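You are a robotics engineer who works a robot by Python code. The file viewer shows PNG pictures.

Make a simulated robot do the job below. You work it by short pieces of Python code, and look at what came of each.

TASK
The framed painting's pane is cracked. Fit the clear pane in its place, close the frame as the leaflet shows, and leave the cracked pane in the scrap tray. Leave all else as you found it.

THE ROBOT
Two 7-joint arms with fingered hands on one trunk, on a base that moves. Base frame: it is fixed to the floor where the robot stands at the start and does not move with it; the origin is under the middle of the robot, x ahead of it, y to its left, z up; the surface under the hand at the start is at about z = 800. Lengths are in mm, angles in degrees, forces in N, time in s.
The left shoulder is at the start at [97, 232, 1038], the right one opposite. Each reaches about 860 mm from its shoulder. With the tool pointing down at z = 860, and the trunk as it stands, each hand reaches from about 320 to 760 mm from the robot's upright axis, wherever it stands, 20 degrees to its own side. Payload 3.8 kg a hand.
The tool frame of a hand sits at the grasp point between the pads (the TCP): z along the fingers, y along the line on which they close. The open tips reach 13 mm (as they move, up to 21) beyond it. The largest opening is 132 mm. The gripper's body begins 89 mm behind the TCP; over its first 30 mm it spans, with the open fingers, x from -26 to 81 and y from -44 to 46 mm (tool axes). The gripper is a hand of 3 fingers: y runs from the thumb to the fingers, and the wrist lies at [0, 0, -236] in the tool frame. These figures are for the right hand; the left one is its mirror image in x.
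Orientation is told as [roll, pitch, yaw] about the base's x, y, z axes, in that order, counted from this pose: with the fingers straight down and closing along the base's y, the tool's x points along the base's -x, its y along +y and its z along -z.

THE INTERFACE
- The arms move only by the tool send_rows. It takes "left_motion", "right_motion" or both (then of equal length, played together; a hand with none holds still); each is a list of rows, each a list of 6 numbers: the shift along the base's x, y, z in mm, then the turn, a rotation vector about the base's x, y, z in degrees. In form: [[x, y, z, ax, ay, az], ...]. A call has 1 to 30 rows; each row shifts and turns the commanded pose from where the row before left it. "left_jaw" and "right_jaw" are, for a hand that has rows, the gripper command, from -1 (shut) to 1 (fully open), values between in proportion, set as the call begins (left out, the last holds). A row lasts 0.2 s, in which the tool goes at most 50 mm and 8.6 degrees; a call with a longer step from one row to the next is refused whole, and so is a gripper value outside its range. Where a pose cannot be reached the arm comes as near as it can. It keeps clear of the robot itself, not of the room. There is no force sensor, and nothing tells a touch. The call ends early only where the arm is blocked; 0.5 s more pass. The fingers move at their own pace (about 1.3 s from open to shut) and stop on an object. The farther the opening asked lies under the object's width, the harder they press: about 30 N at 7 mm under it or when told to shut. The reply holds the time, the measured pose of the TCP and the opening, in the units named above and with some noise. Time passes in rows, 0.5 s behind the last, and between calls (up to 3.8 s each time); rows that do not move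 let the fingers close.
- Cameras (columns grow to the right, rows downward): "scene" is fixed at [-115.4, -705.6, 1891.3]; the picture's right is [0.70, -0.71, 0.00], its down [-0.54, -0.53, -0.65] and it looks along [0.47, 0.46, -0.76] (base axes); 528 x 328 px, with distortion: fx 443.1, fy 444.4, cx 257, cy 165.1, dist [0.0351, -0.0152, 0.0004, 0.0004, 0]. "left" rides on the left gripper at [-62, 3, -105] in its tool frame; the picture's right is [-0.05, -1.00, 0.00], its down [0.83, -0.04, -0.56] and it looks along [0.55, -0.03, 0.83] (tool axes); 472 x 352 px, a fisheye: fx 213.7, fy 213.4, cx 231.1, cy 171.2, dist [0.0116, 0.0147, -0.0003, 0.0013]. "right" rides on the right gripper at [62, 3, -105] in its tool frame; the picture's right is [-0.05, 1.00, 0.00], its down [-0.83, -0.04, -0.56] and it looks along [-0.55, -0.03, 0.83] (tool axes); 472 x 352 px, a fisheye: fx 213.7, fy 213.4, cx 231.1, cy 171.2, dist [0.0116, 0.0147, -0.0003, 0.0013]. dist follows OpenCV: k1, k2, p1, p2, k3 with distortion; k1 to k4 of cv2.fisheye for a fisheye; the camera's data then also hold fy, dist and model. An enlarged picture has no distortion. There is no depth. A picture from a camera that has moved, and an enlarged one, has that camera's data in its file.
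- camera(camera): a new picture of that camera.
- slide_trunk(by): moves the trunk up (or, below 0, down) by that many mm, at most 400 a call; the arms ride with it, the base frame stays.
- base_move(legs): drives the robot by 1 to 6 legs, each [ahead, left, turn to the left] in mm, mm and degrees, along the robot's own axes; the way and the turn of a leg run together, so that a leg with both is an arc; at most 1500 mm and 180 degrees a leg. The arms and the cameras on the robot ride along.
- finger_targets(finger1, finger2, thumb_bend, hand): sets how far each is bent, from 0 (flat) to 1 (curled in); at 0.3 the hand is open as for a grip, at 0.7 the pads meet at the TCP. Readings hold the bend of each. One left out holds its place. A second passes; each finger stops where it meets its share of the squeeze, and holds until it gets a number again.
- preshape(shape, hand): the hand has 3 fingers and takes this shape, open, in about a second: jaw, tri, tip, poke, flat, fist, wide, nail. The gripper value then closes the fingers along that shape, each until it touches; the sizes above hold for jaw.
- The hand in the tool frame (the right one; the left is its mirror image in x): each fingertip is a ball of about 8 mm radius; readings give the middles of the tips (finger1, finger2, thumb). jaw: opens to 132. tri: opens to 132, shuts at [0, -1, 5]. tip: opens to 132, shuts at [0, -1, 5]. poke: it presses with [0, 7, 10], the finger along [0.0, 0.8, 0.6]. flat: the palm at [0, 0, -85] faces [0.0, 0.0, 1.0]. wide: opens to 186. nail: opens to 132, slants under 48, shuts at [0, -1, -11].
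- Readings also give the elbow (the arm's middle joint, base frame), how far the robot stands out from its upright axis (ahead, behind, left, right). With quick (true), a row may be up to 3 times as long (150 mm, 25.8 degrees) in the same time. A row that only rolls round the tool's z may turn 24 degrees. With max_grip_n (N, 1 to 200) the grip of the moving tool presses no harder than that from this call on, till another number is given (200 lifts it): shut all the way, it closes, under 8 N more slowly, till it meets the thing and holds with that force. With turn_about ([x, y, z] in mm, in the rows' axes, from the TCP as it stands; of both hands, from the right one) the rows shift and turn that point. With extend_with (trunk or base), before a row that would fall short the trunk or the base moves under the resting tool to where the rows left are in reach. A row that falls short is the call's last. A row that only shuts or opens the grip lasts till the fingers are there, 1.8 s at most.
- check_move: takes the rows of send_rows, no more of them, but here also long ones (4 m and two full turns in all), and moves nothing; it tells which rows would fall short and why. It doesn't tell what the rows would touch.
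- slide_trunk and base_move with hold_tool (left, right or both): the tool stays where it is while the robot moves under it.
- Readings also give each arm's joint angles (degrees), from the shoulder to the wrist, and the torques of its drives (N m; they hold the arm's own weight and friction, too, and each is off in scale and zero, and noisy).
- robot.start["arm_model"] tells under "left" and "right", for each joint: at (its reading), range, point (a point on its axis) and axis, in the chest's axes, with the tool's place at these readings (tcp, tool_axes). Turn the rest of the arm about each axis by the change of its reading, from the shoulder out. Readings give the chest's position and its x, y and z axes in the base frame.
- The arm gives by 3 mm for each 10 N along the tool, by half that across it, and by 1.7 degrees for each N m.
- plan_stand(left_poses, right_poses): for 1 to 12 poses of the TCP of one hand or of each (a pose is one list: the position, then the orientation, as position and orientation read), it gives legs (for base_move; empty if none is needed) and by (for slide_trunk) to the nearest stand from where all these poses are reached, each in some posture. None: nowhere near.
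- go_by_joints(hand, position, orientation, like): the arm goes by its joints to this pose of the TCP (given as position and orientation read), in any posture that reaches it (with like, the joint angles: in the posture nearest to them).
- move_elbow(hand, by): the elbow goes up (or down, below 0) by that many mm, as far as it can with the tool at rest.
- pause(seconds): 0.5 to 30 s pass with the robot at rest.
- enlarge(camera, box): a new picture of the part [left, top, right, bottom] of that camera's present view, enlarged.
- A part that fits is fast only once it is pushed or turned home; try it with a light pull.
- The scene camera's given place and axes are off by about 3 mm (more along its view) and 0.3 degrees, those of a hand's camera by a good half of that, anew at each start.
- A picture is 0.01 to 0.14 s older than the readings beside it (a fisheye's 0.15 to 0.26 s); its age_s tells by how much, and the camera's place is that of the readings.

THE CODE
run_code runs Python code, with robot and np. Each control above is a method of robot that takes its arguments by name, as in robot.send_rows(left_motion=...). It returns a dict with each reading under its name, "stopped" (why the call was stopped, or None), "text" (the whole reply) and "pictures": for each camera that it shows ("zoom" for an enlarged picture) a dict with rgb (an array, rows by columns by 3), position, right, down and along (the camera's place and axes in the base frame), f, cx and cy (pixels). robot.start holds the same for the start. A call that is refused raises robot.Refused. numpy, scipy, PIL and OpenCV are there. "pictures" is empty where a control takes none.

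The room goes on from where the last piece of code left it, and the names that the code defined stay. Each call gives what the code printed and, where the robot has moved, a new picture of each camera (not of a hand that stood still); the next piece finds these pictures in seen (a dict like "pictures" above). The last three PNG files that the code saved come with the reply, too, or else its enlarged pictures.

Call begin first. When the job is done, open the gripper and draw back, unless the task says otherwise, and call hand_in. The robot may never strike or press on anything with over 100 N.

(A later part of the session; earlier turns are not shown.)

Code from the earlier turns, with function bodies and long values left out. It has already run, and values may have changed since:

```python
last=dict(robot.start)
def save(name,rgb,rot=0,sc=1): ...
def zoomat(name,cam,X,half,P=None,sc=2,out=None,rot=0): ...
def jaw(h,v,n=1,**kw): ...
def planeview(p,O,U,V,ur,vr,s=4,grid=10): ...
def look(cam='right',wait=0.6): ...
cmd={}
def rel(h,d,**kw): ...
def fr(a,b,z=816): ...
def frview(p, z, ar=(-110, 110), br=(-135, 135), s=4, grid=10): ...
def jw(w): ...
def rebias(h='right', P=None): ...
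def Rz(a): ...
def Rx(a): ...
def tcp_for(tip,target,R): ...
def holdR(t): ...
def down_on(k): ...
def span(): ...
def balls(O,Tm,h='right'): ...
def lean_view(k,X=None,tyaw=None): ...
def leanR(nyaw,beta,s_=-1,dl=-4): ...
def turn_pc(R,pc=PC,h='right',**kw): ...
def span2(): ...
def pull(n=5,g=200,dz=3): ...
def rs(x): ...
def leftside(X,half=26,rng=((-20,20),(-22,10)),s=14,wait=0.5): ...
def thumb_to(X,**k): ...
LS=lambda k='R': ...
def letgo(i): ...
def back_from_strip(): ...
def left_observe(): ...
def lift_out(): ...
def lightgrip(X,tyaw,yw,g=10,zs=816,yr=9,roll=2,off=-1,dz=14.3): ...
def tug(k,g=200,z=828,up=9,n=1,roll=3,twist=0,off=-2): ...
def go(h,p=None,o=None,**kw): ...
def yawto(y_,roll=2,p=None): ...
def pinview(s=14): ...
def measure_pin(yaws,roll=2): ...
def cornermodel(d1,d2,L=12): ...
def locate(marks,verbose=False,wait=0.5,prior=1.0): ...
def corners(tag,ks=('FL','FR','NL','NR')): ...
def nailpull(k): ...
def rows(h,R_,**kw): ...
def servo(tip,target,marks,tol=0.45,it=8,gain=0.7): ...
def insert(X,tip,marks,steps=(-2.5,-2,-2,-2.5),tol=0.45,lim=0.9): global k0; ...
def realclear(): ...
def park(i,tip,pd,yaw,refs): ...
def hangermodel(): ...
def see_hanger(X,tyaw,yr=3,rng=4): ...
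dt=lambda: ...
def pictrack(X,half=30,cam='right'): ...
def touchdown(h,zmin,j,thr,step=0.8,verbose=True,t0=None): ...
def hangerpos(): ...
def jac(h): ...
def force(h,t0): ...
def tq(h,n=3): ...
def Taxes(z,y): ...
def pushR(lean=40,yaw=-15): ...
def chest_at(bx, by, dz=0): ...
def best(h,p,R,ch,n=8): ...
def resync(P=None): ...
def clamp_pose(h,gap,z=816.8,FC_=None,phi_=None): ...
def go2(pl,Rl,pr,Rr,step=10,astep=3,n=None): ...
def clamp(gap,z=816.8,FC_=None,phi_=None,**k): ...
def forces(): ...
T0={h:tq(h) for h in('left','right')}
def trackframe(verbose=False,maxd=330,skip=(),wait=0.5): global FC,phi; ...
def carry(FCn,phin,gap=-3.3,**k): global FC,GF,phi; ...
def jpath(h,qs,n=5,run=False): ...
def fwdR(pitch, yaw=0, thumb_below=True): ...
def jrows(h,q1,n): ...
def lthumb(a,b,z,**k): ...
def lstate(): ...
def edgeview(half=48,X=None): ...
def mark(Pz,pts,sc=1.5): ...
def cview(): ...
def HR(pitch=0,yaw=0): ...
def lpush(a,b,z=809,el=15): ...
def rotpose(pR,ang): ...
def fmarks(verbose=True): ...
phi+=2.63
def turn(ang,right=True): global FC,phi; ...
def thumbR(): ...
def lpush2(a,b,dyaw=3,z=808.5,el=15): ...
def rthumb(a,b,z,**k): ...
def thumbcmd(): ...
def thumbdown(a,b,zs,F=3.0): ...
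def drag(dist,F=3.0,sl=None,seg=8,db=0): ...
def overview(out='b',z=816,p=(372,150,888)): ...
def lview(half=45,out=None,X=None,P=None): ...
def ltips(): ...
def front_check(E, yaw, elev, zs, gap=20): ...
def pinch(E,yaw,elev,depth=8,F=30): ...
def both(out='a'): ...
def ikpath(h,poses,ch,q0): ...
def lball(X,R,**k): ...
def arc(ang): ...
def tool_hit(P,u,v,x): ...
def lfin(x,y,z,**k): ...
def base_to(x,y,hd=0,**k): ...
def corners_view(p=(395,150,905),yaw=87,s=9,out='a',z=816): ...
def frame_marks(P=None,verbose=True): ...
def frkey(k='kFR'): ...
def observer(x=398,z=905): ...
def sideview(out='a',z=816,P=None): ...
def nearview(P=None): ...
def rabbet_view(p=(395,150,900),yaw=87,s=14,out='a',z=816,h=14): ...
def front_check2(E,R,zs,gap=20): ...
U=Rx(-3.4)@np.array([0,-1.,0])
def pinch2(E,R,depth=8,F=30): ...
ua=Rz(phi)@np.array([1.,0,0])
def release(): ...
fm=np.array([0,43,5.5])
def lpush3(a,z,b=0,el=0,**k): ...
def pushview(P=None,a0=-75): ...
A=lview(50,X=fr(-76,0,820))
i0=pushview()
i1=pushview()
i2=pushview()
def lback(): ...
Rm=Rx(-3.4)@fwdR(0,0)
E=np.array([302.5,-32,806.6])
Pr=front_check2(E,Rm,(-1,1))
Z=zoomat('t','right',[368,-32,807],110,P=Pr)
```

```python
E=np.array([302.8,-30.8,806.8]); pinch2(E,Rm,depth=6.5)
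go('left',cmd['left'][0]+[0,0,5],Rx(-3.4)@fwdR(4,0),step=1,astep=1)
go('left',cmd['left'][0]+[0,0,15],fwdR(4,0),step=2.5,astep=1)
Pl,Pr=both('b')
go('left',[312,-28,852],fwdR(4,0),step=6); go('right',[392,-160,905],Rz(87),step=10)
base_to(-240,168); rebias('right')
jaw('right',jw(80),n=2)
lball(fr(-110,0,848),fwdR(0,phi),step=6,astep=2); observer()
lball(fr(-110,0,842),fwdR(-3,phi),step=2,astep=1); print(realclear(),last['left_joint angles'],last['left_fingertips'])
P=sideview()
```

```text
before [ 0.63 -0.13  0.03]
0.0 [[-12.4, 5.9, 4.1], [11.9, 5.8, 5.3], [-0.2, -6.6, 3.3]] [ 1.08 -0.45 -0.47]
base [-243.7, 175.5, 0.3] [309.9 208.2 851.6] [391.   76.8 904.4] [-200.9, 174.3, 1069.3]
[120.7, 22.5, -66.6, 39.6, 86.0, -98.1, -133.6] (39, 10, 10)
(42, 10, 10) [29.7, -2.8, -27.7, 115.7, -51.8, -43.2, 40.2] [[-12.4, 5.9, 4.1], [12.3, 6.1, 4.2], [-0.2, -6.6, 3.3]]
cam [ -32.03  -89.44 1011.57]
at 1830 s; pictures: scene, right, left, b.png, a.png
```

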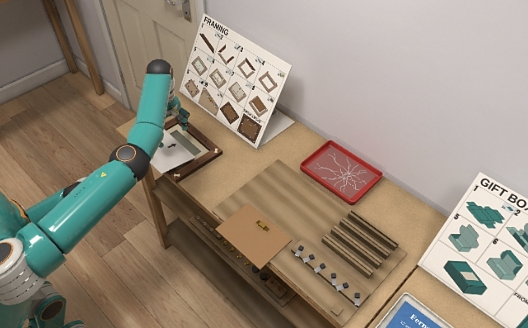

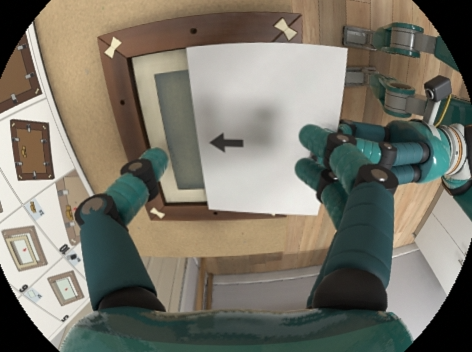

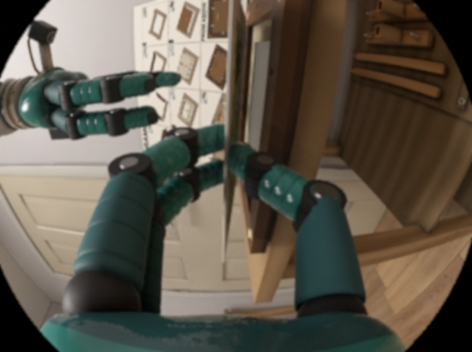

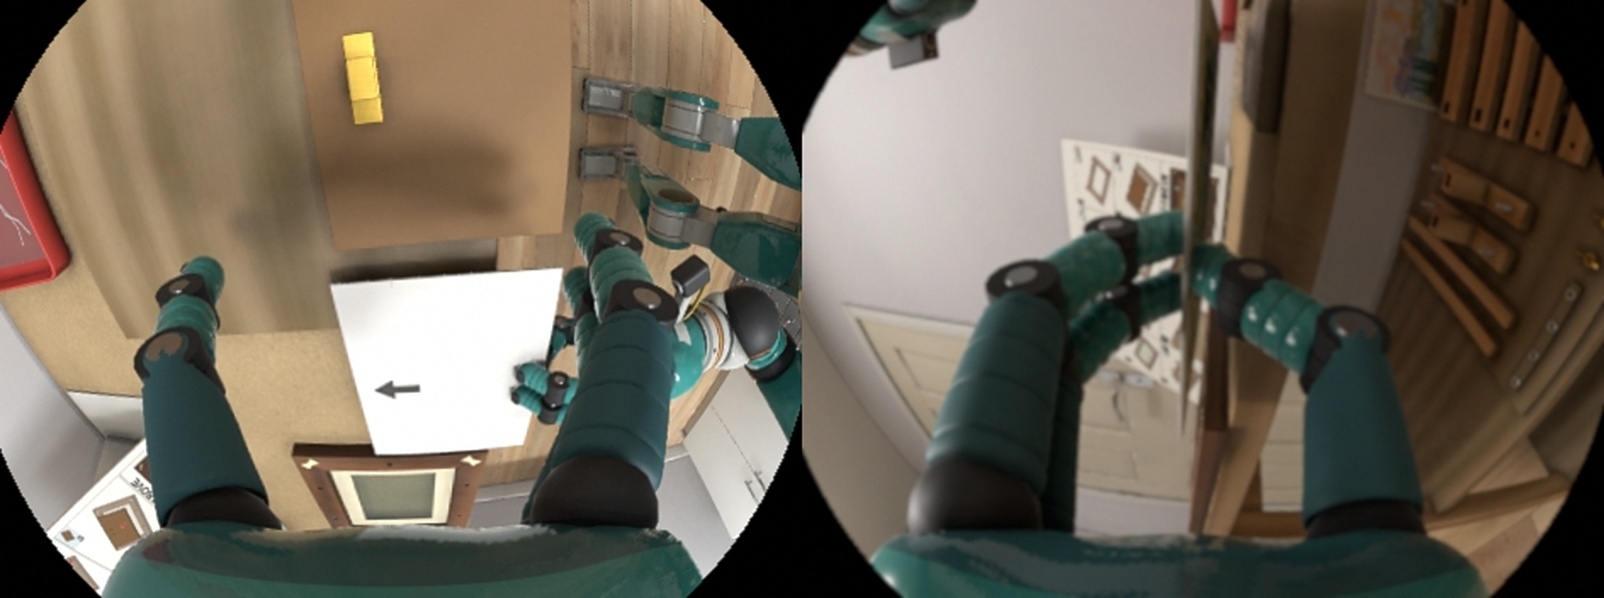

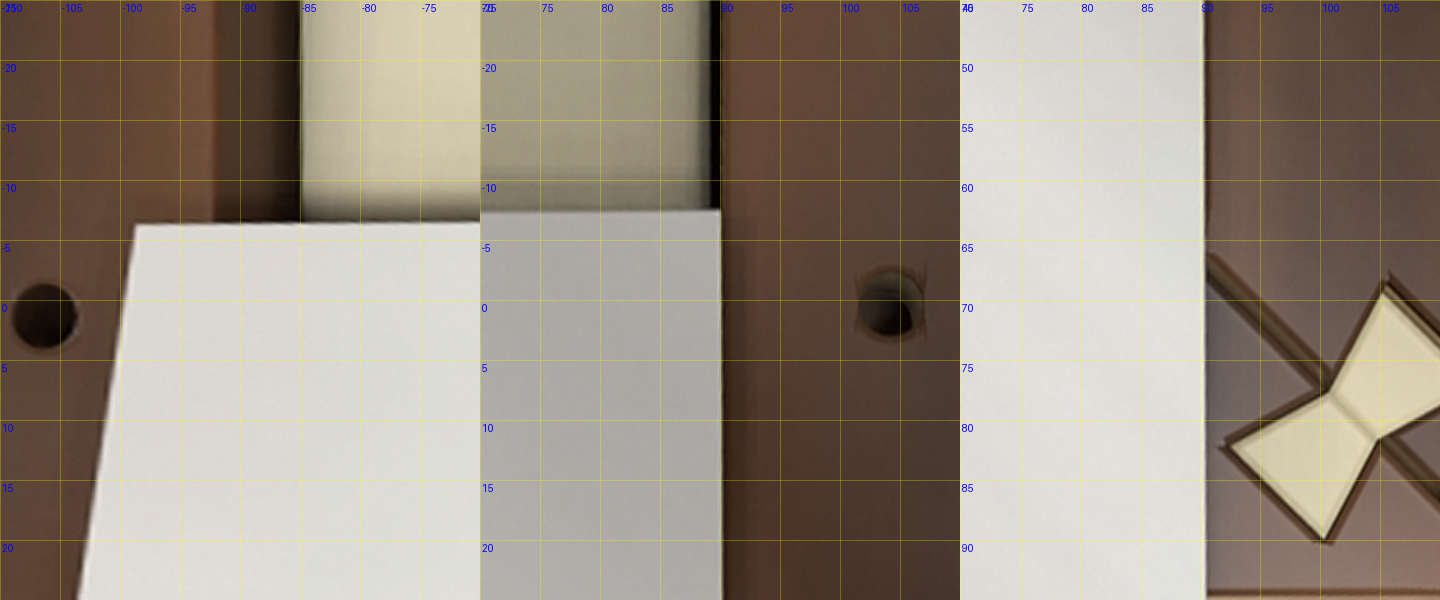

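```python
lball(fr(-110,1.4,834.5),fwdR(-1.5,phi-0.1),step=1,astep=0.5); T0['left']=tq('left',1)
P=sideview()
```

```text
cam [ -32.03  -89.44 1011.57]
at 1833 s; pictures: scene, left, a.png
```

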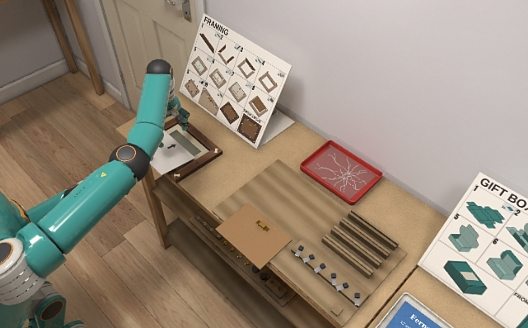

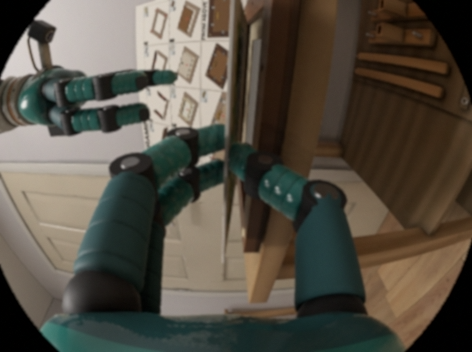

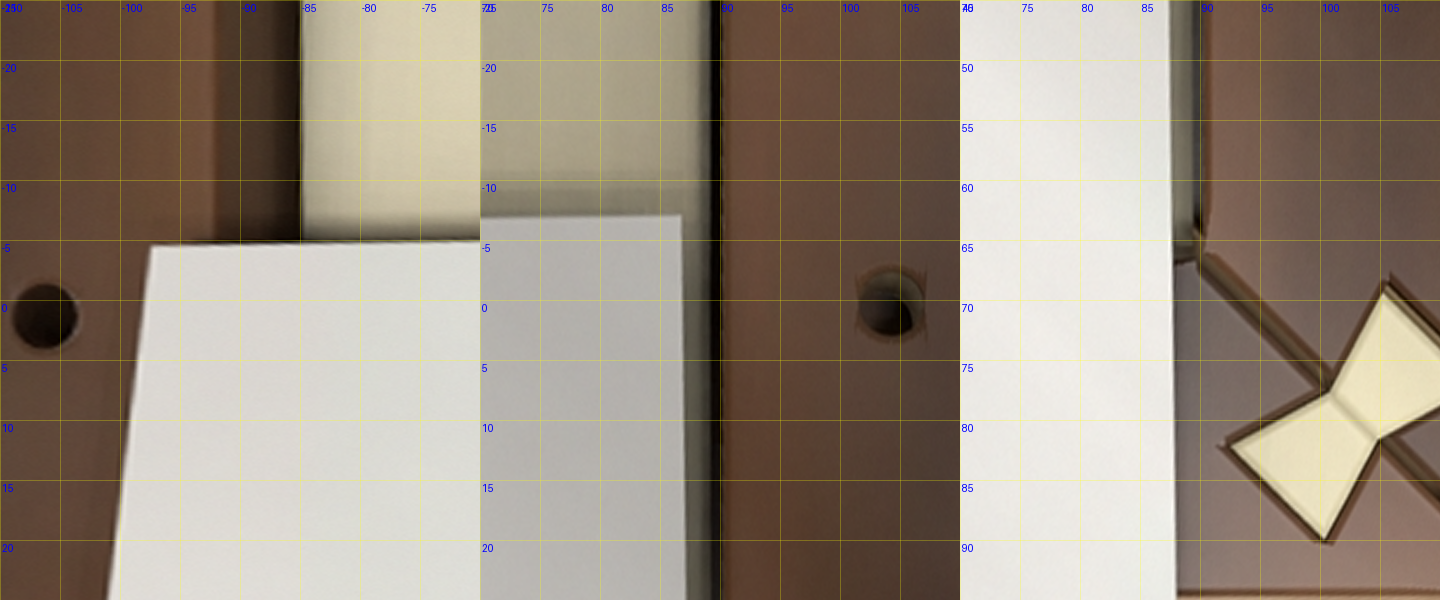

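```python
lball(fr(-110,0.8,834),fwdR(-1.5,phi-0.5),n=3)
P=sideview()
```

```text
cam [ -32.03  -89.44 1011.57]
at 1834 s; pictures: scene, a.png
```

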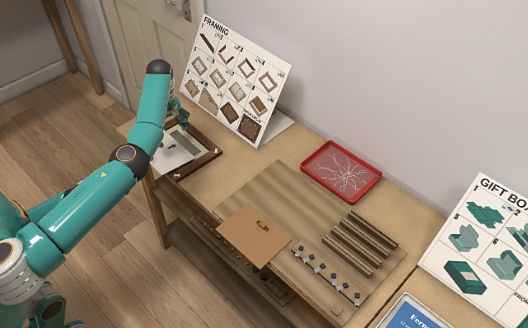

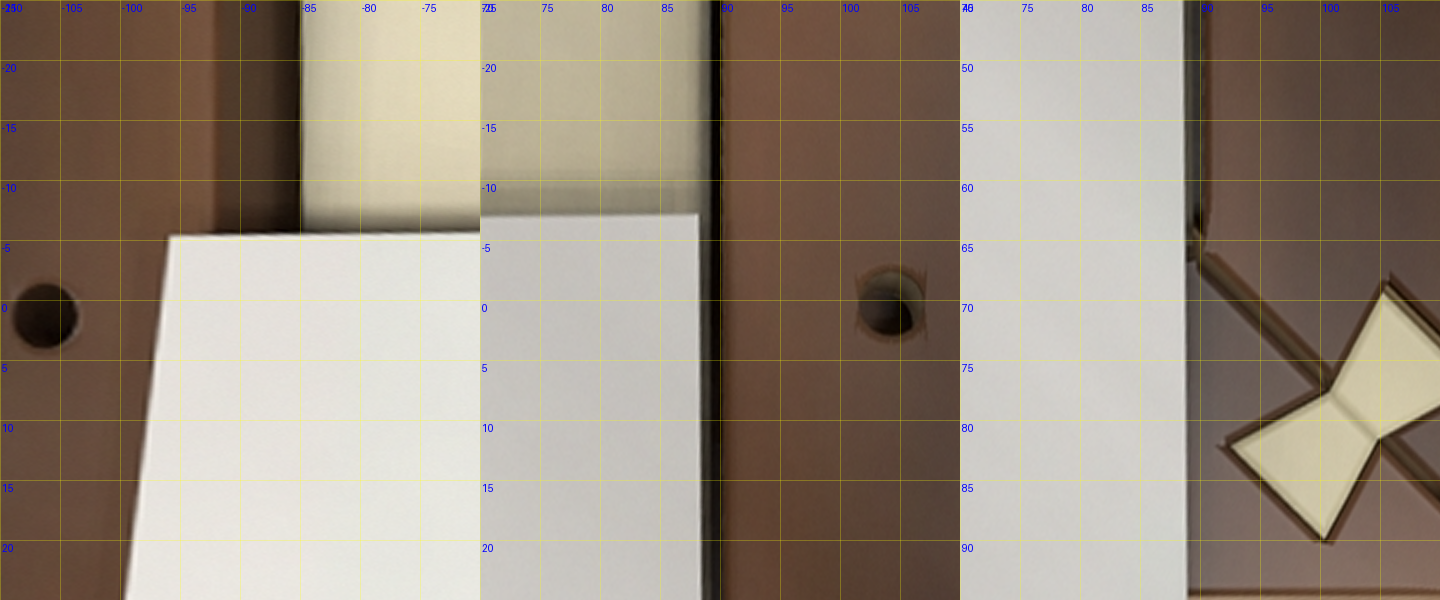

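```python
lball(fr(-110,0.6,827),fwdR(-1.5,phi-0.6),step=1); P=sideview('b')
lball(fr(-110,0.6,822.2),fwdR(-1.5,phi-0.6),step=0.8); tq('left',1); print(force('left',T0['left'])); P=sideview()
```

```text
cam [ -32.03  -89.44 1011.57]
[-1.06  0.31 -0.52]
cam [ -32.13  -89.44 1011.57]
at 1839 s; pictures: scene, left, b.png, a.png
```

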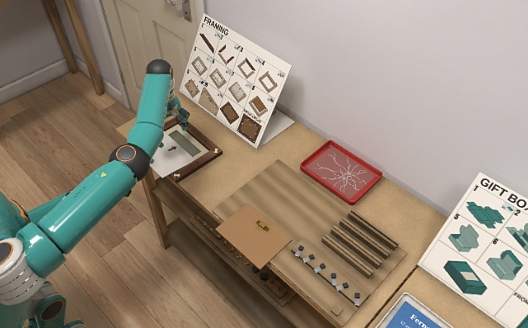

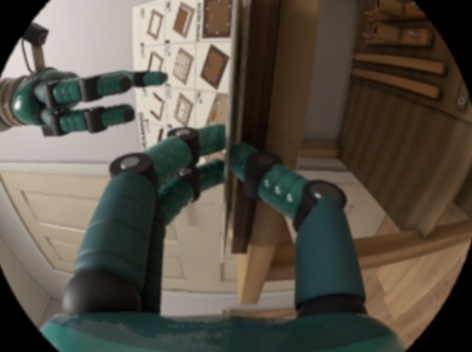

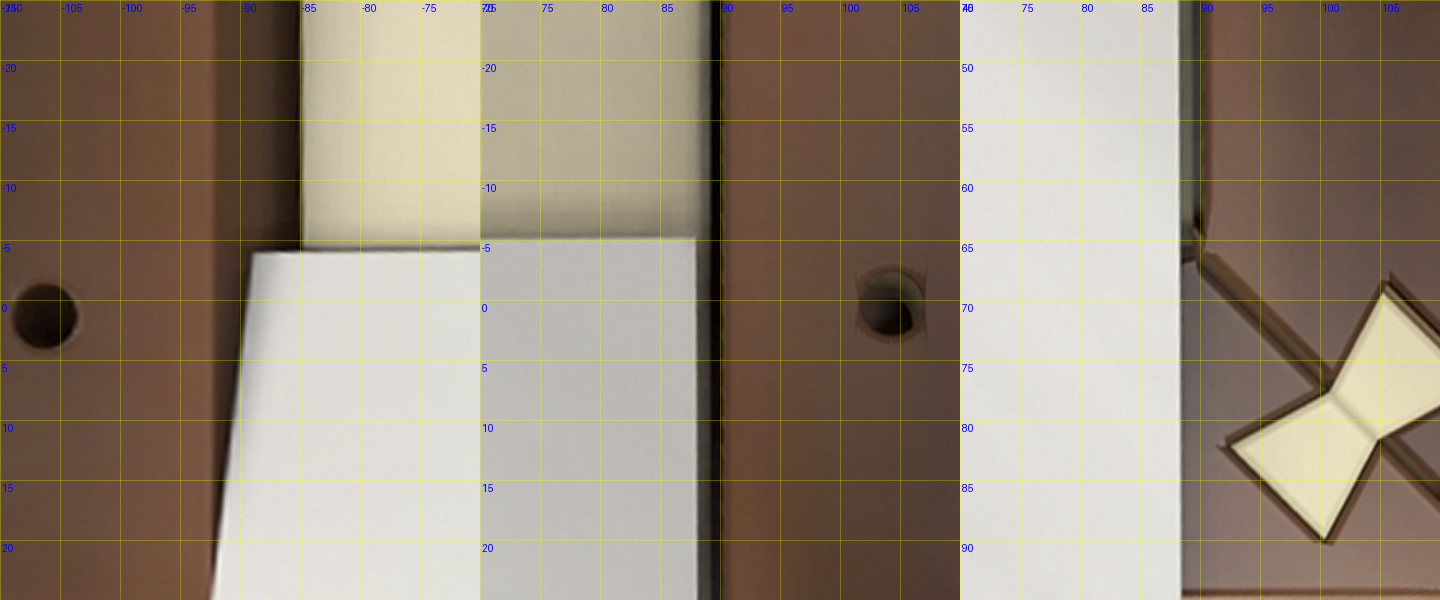

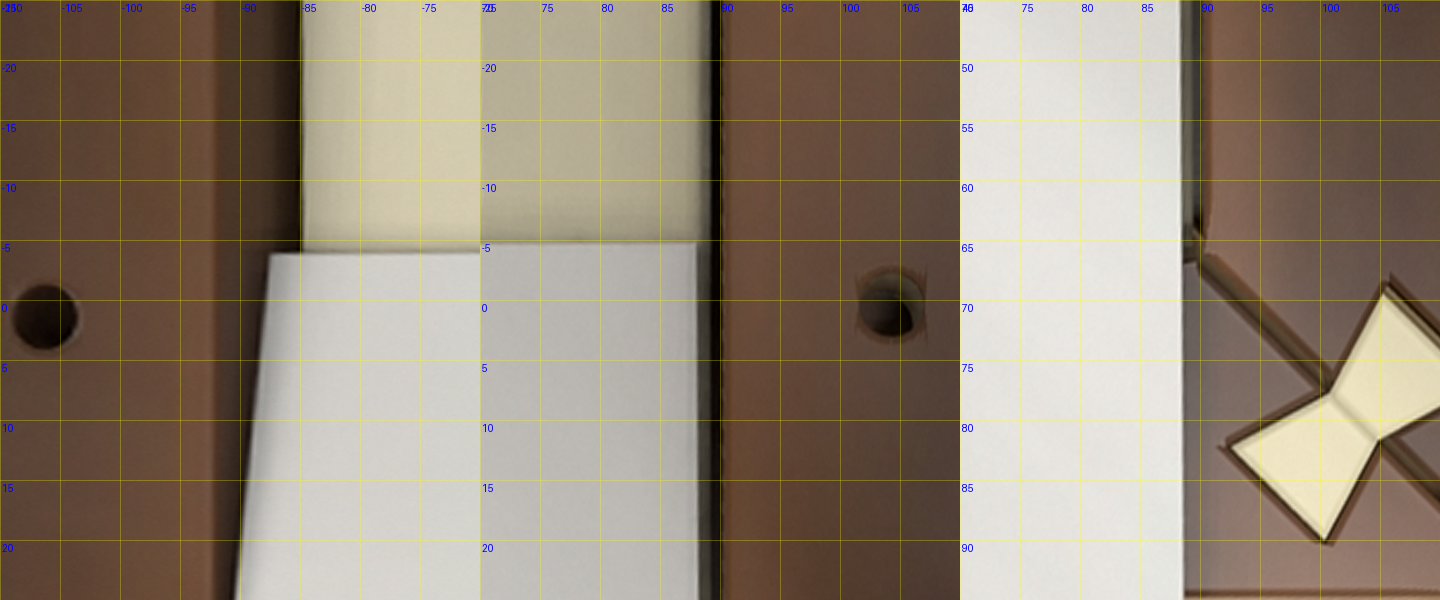

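```python
lball(fr(-107,0.3,821.9),fwdR(-1.5,phi-0.6),step=0.8)
release()
rel('left',-10*ua); jaw('left',jw(70),n=3)
lpush3(-145,825,b=1,step=6); lpush3(-131,824.5,b=1,step=3); i0=pushview(a0=-110)
lpush3(-100,823.8,b=1,step=2); i1=pushview(a0=-90)
lpush3(-84,823.4,b=1,step=1.2); i2=pushview()
save('a',np.vstack([i0,i1,i2])); P=look(); save('b',frview(P,816,ar=(-110,110),s=3))
```

```text
at 1859 s; pictures: scene, left, a.png, b.png
```

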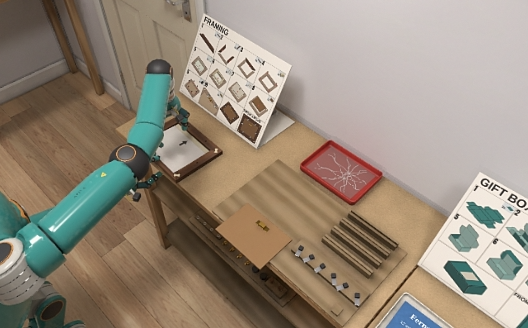

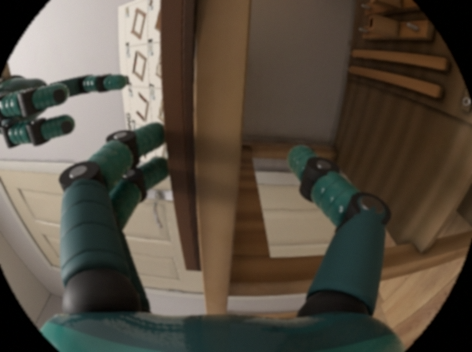

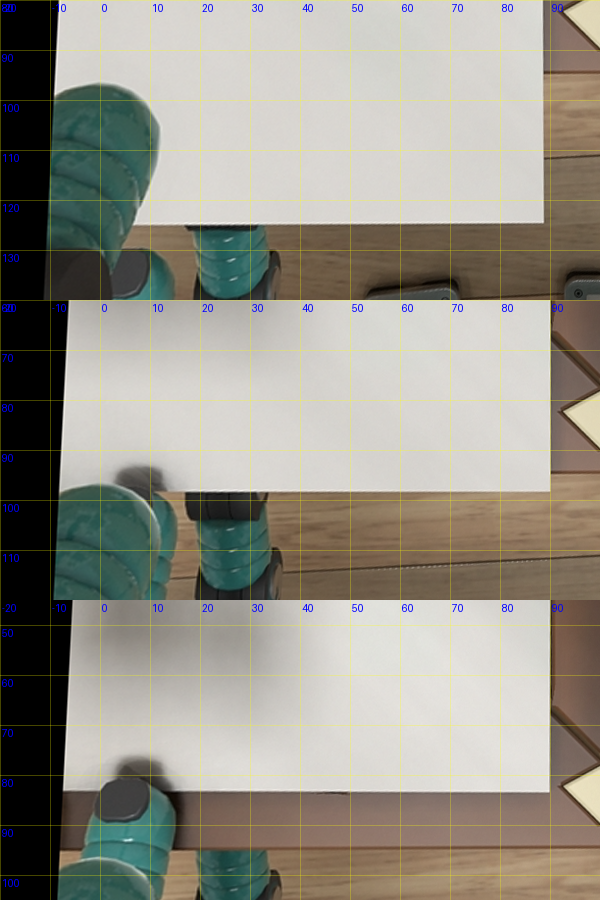

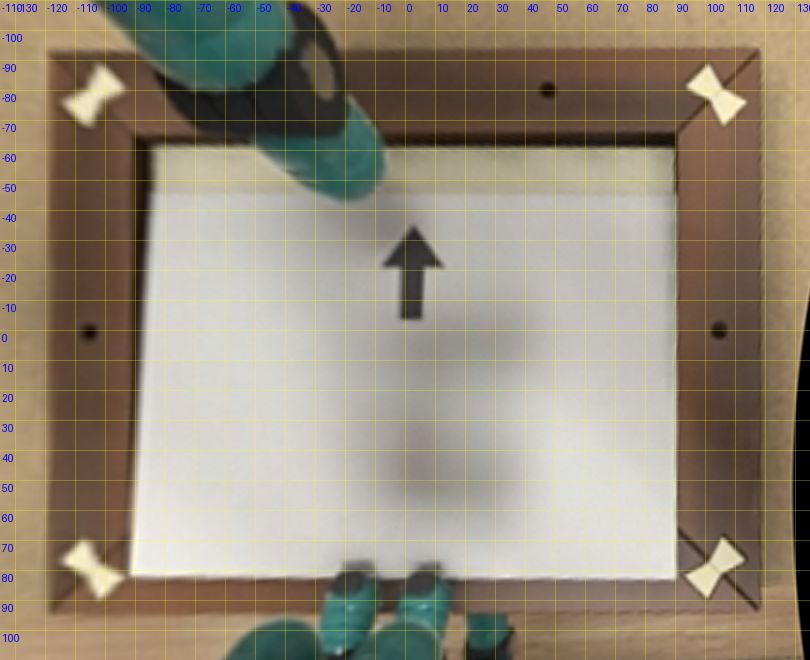

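```python
lpush3(-76,823.0,b=1,step=1); i0=pushview()
lpush3(-71,822.9,b=1,step=0.8); i1=pushview()
lpush3(-68,822.9,b=1,step=0.6); i2=pushview()
save('a',np.vstack([i0,i1,i2]))
```

```text
at 1866 s; pictures: scene, left, a.png
```

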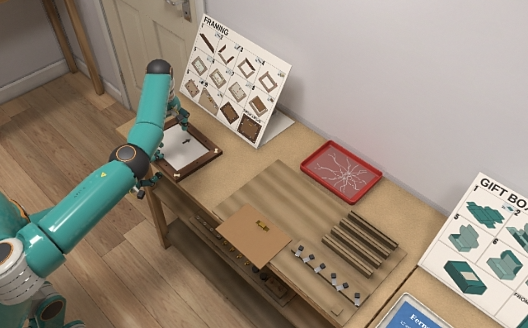

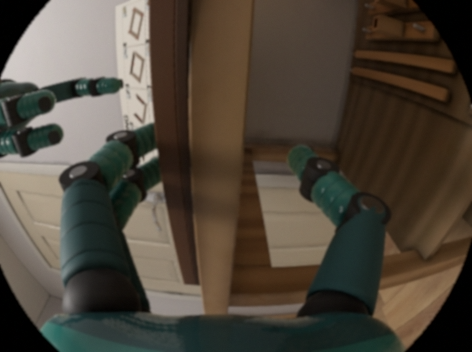

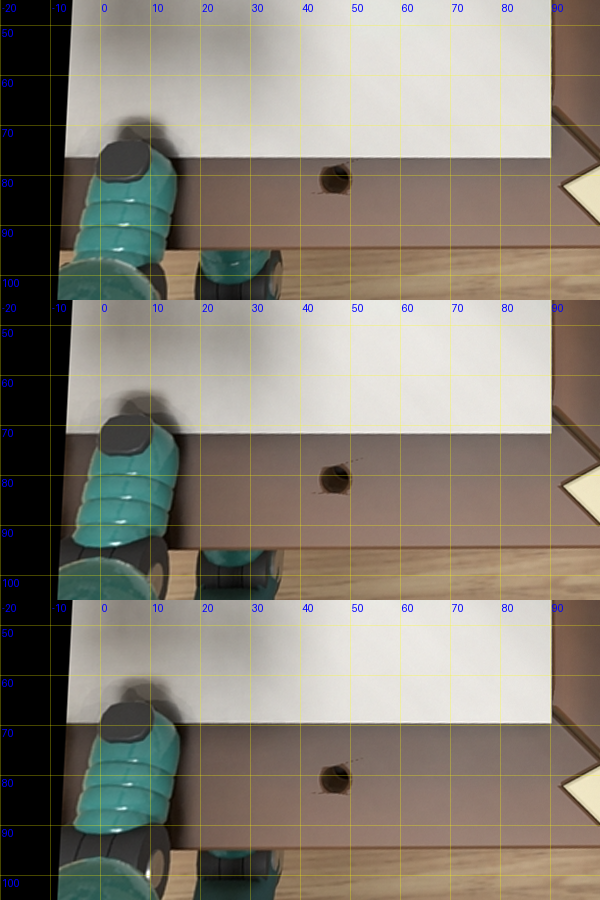

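```python
lpush3(-66,822.9,b=1.7,step=0.6); i0=pushview()
lpush3(-64.3,822.9,b=1.9,step=0.6); i1=pushview()
P=look(); A=zoomat('t','right',fr(-66,-90),20,P=P); i2=frview(A,816,ar=(-78,-54),br=(-102,-78),s=25,grid=0)
save('a',np.hstack([np.vstack([i0,i1]),i2]))
```

```text
at 1869 s; pictures: scene, left, a.png
```

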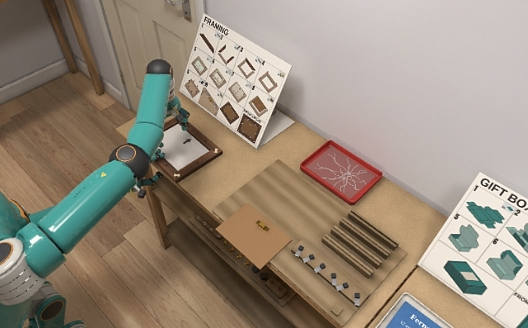

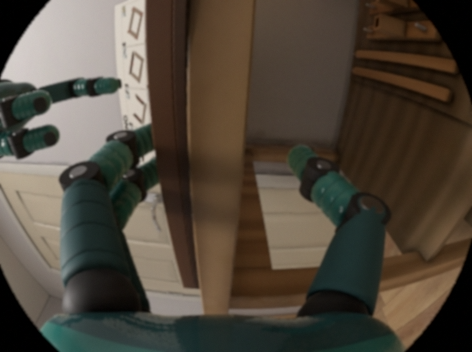

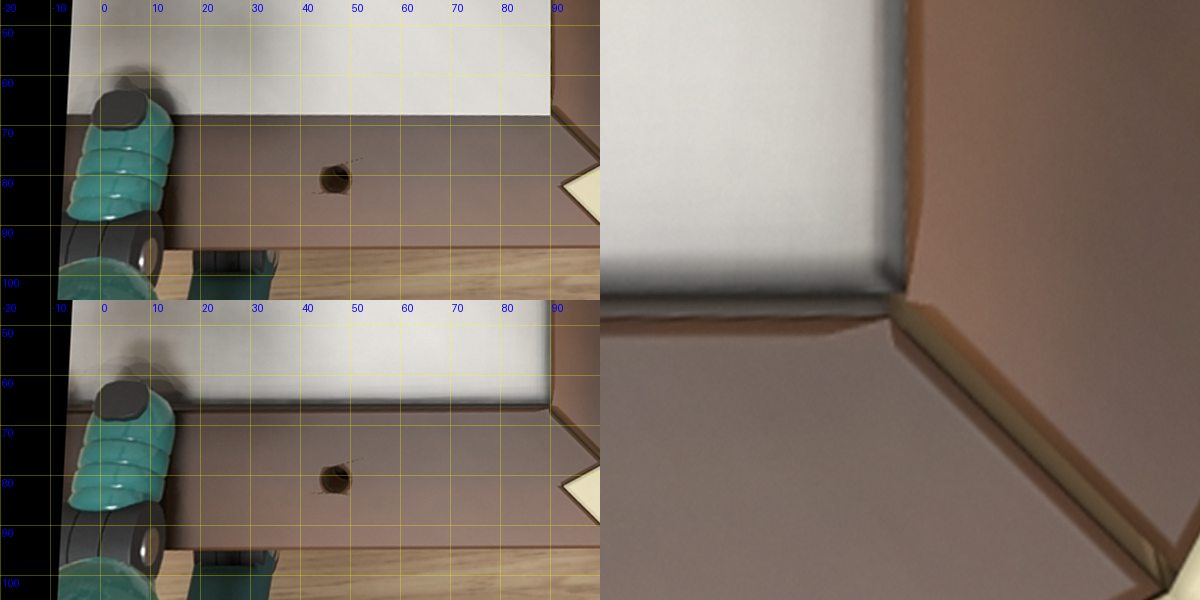

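```python
lback(); jaw('right',1,n=2)
P=rabbet_view(out='b')
go('right',[392,65,900],Rz(87),step=20)
base_to(-244,-248); rebias('right')
go('right',[392,-345,885],Rz(87),step=10)
Rm=fwdR(0,0); E=np.array([298.5,-223.5,810.4])
Pr=front_check2(E,Rm,(-2,2))
Z=zoomat('t','right',[363.5,-223.5,812],110,P=Pr)
save('c',planeview(Z,[363.5,-223.5,812.3],[0,-1,0],[-1,0,0],(-100,100),(-75,75),s=4.5,grid=5))
```

```text
frame [429.09 197.46] -3.36 n 10 res [0.2 1.1 1.1 0.3 0.3 0.6 0.7 0.3 0.5 0.7]
base [-245.4, -256.5, -0.0] [ 238.3 -215.5  809.8] [ 389.5 -367.6  899.7] [-202.4, -255.6, 1067.0]
[20.0, -6.6, -29.8, 113.2, -72.7, -36.0, 55.1]
at 1891 s; pictures: scene, right, left, b.png, a.png, c.png
```

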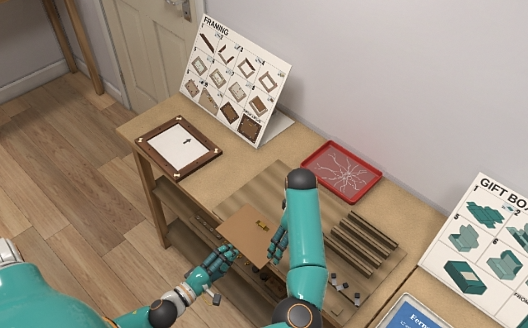

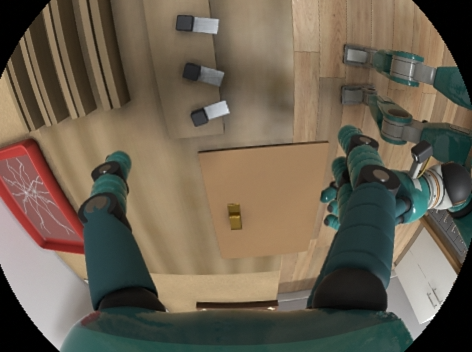

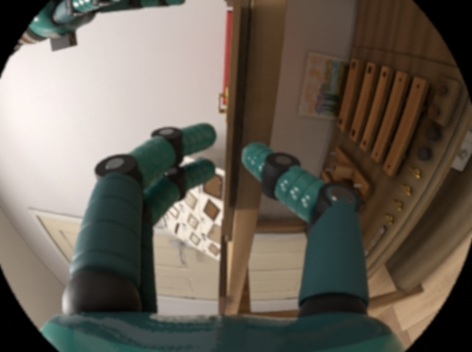

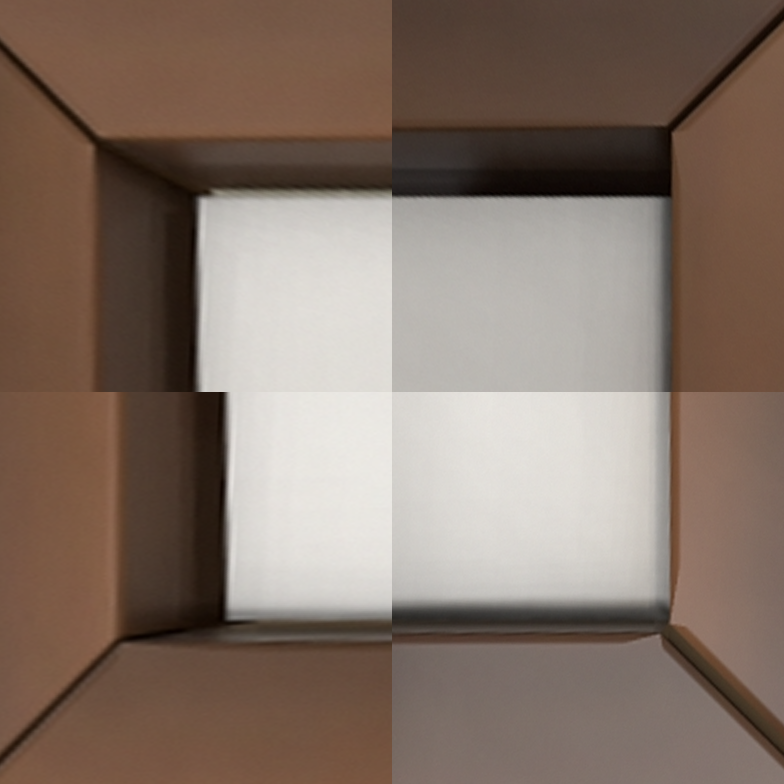

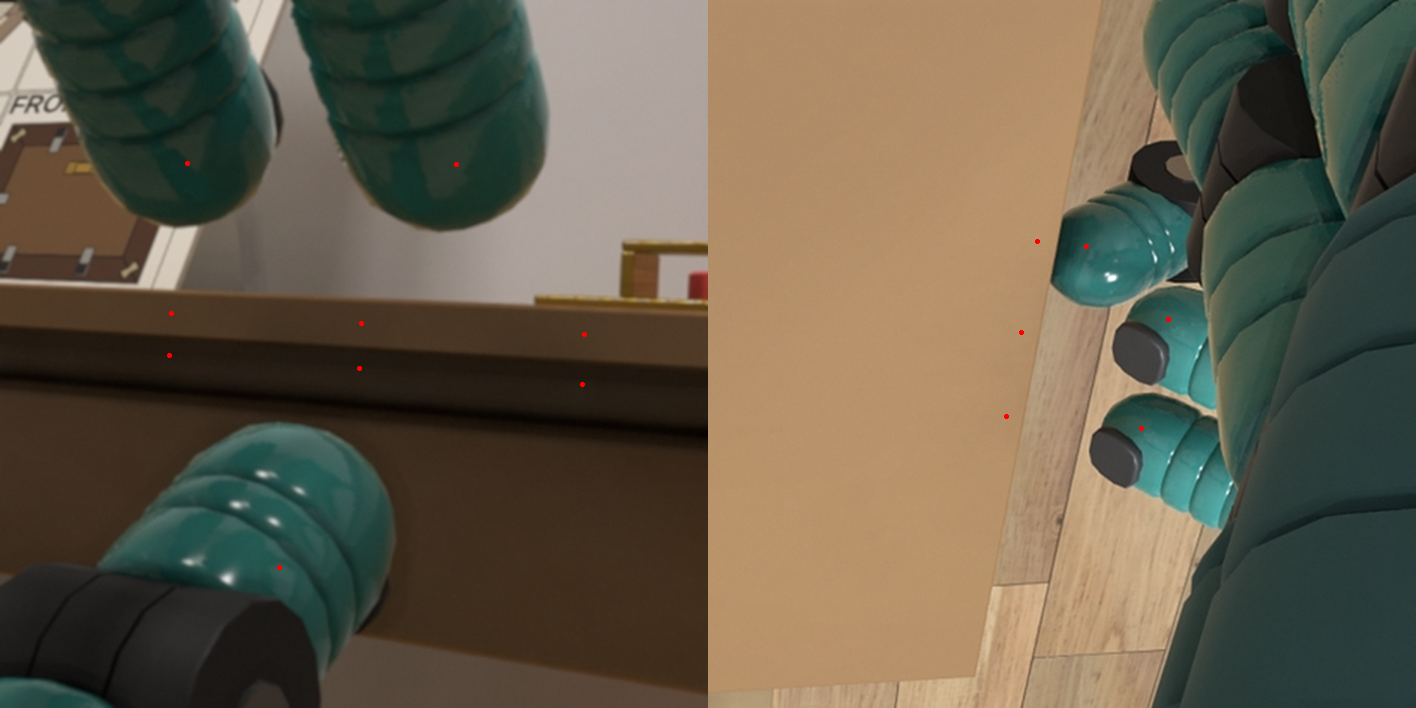

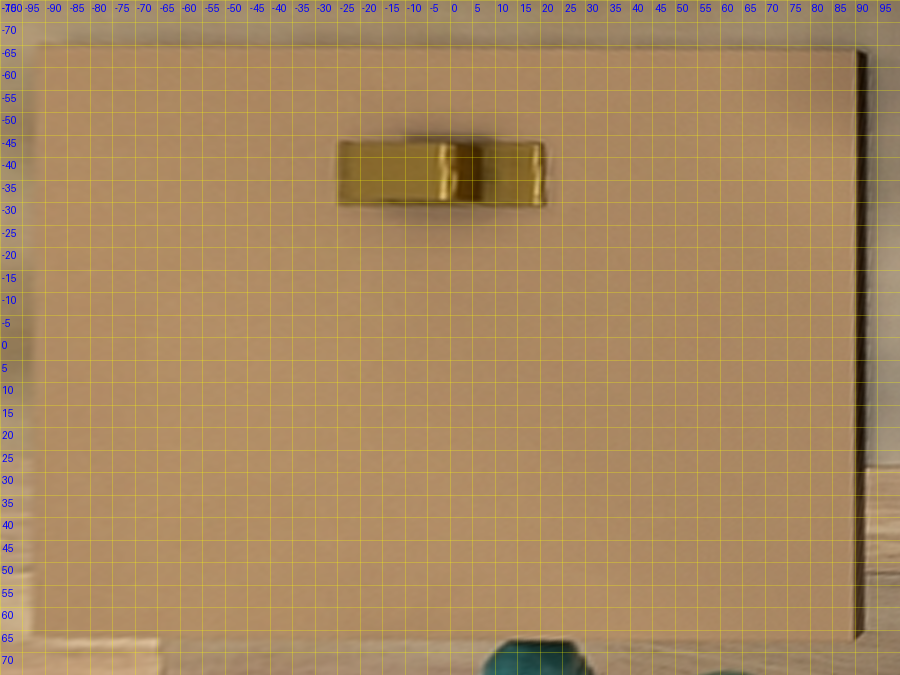

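```python
Rm=fwdR(0,-0.25); E=np.array([297.2,-223,810.8]); pinch2(E,Rm,depth=7.5)
go('left',cmd['left'][0]+[0,0,5],fwdR(5,-0.25),step=1,astep=1)
go('left',cmd['left'][0]+[0,0,20],fwdR(6,0),step=2.5,astep=1)
Pl,Pr=both('b')
go('left',[310,-221,856],fwdR(6,0),step=6); go('right',[392,-350,905],Rz(87),step=10)
base_to(-240,168); rebias('right')
jaw('right',jw(80),n=2)
lball(fr(-108,0,848),fwdR(3,phi),step=6,astep=2); observer()
lball(fr(-108,0,840),fwdR(1,phi),step=2,astep=1); print(realclear(),last['left_joint angles'],last['left_fingertips'])
P=sideview()
```

```text
before [ 4.09 -0.47 -0.14]
0.7 [[-12.6, 7.7, 5.0], [12.6, 6.9, 5.0], [0.1, -7.8, 2.8]] [ 2.37 -0.02  0.  ]
base [-238.7, 174.2, -0.3] [315.6 207.8 854.9] [397.7  79.8 904.7] [-196.2, 175.6, 1067.5]
[120.7, 22.7, -65.7, 41.1, 85.5, -98.8, -132.3] (37, 10, 10)
(45, 10, 10) [27.5, -3.7, -26.7, 114.2, -58.5, -37.0, 45.5] [[-12.4, 7.8, 5.7], [12.6, 6.9, 5.0], [0.1, -7.8, 2.8]]
cam [ -32.96  -91.19 1011.27]
at 1915 s; pictures: scene, right, left, b.png, a.png
```

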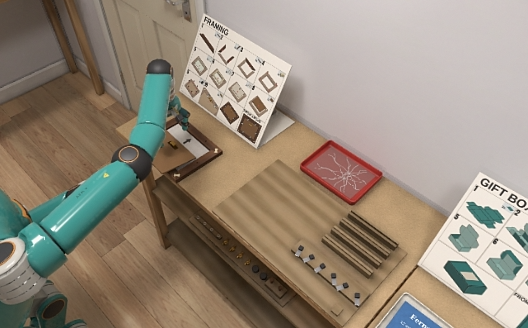

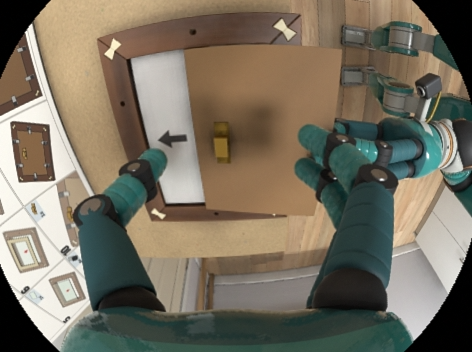

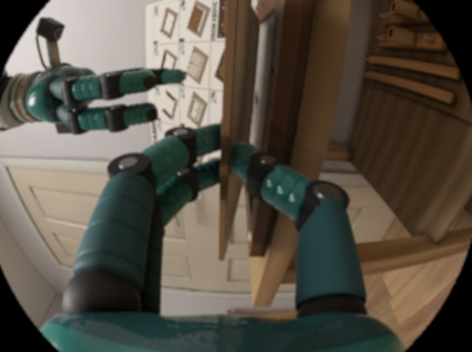

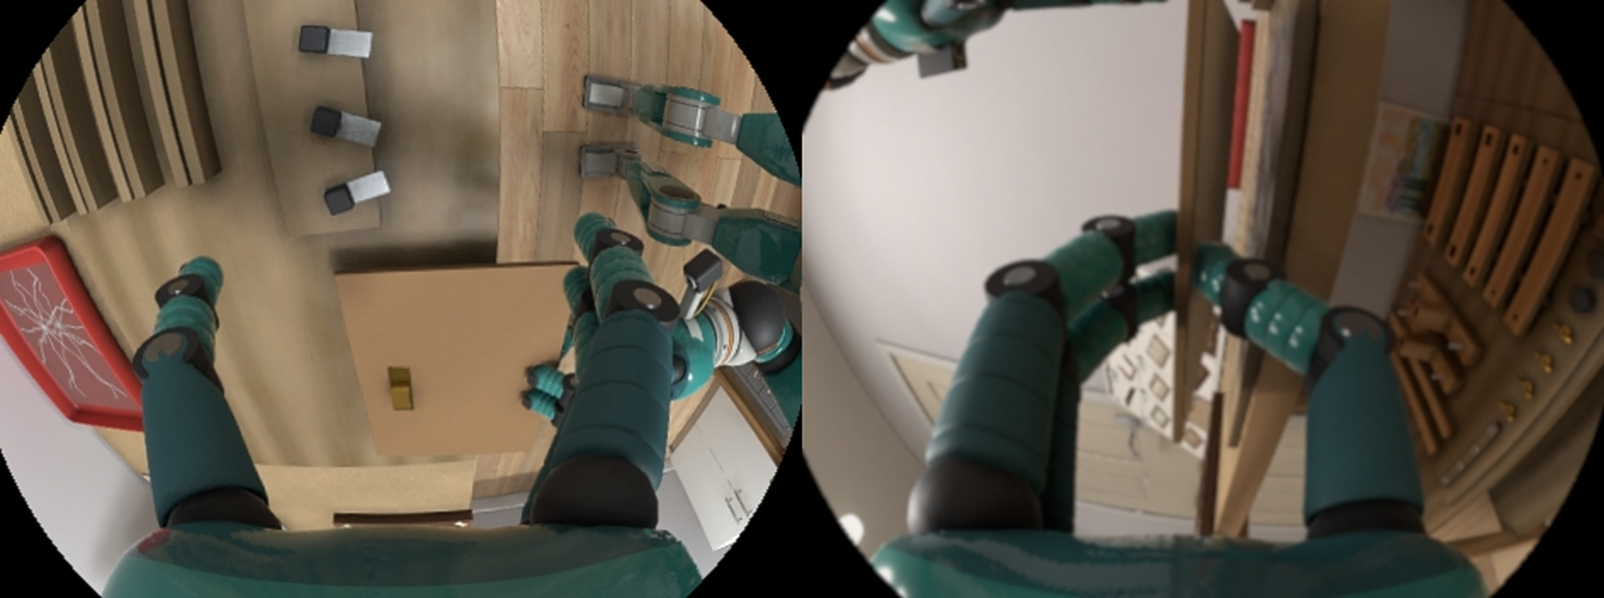

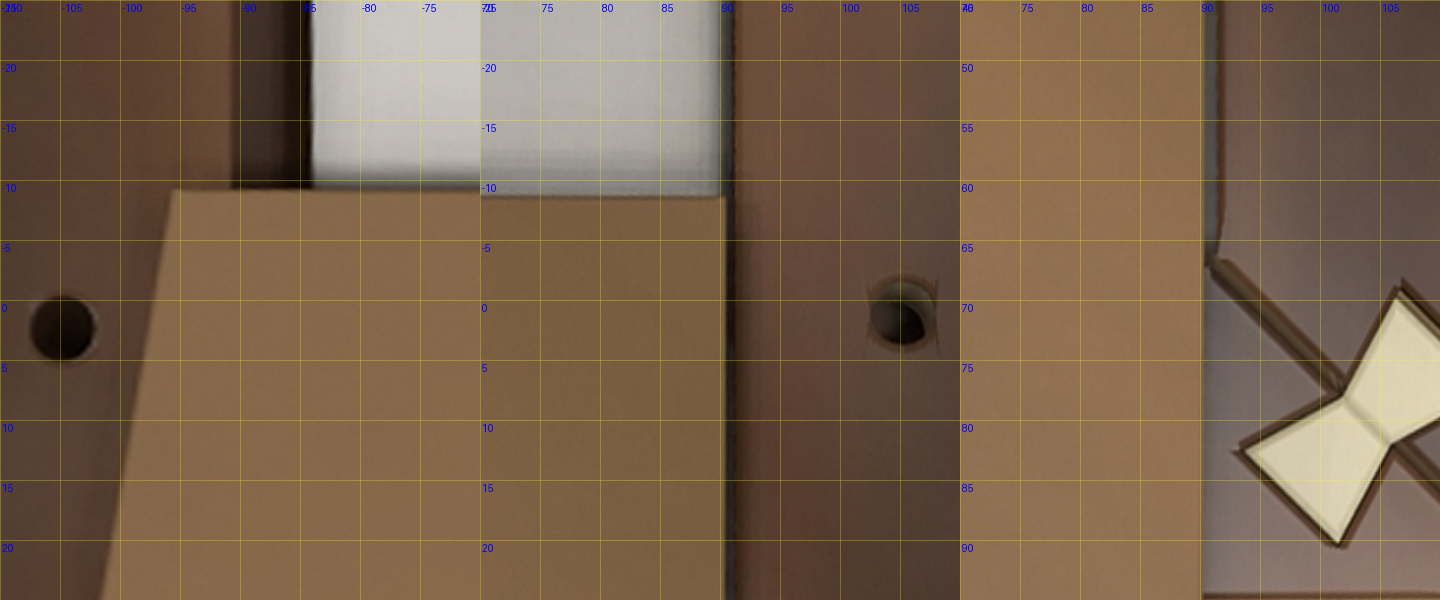

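```python
T0['left']=tq('left',1)
lball(fr(-108,0.1,832.5),fwdR(1,phi),step=1); P=sideview('b')
lball(fr(-108,0.1,822),fwdR(5.5,phi),step=0.8,astep=0.4); tq('left',1); print(force('left',T0['left'])); P=sideview()
```

```text
cam [ -32.96  -91.19 1011.27]
[-2.37  0.61 -1.42]
cam [ -32.96  -91.19 1011.27]
at 1922 s; pictures: scene, left, b.png, a.png
```

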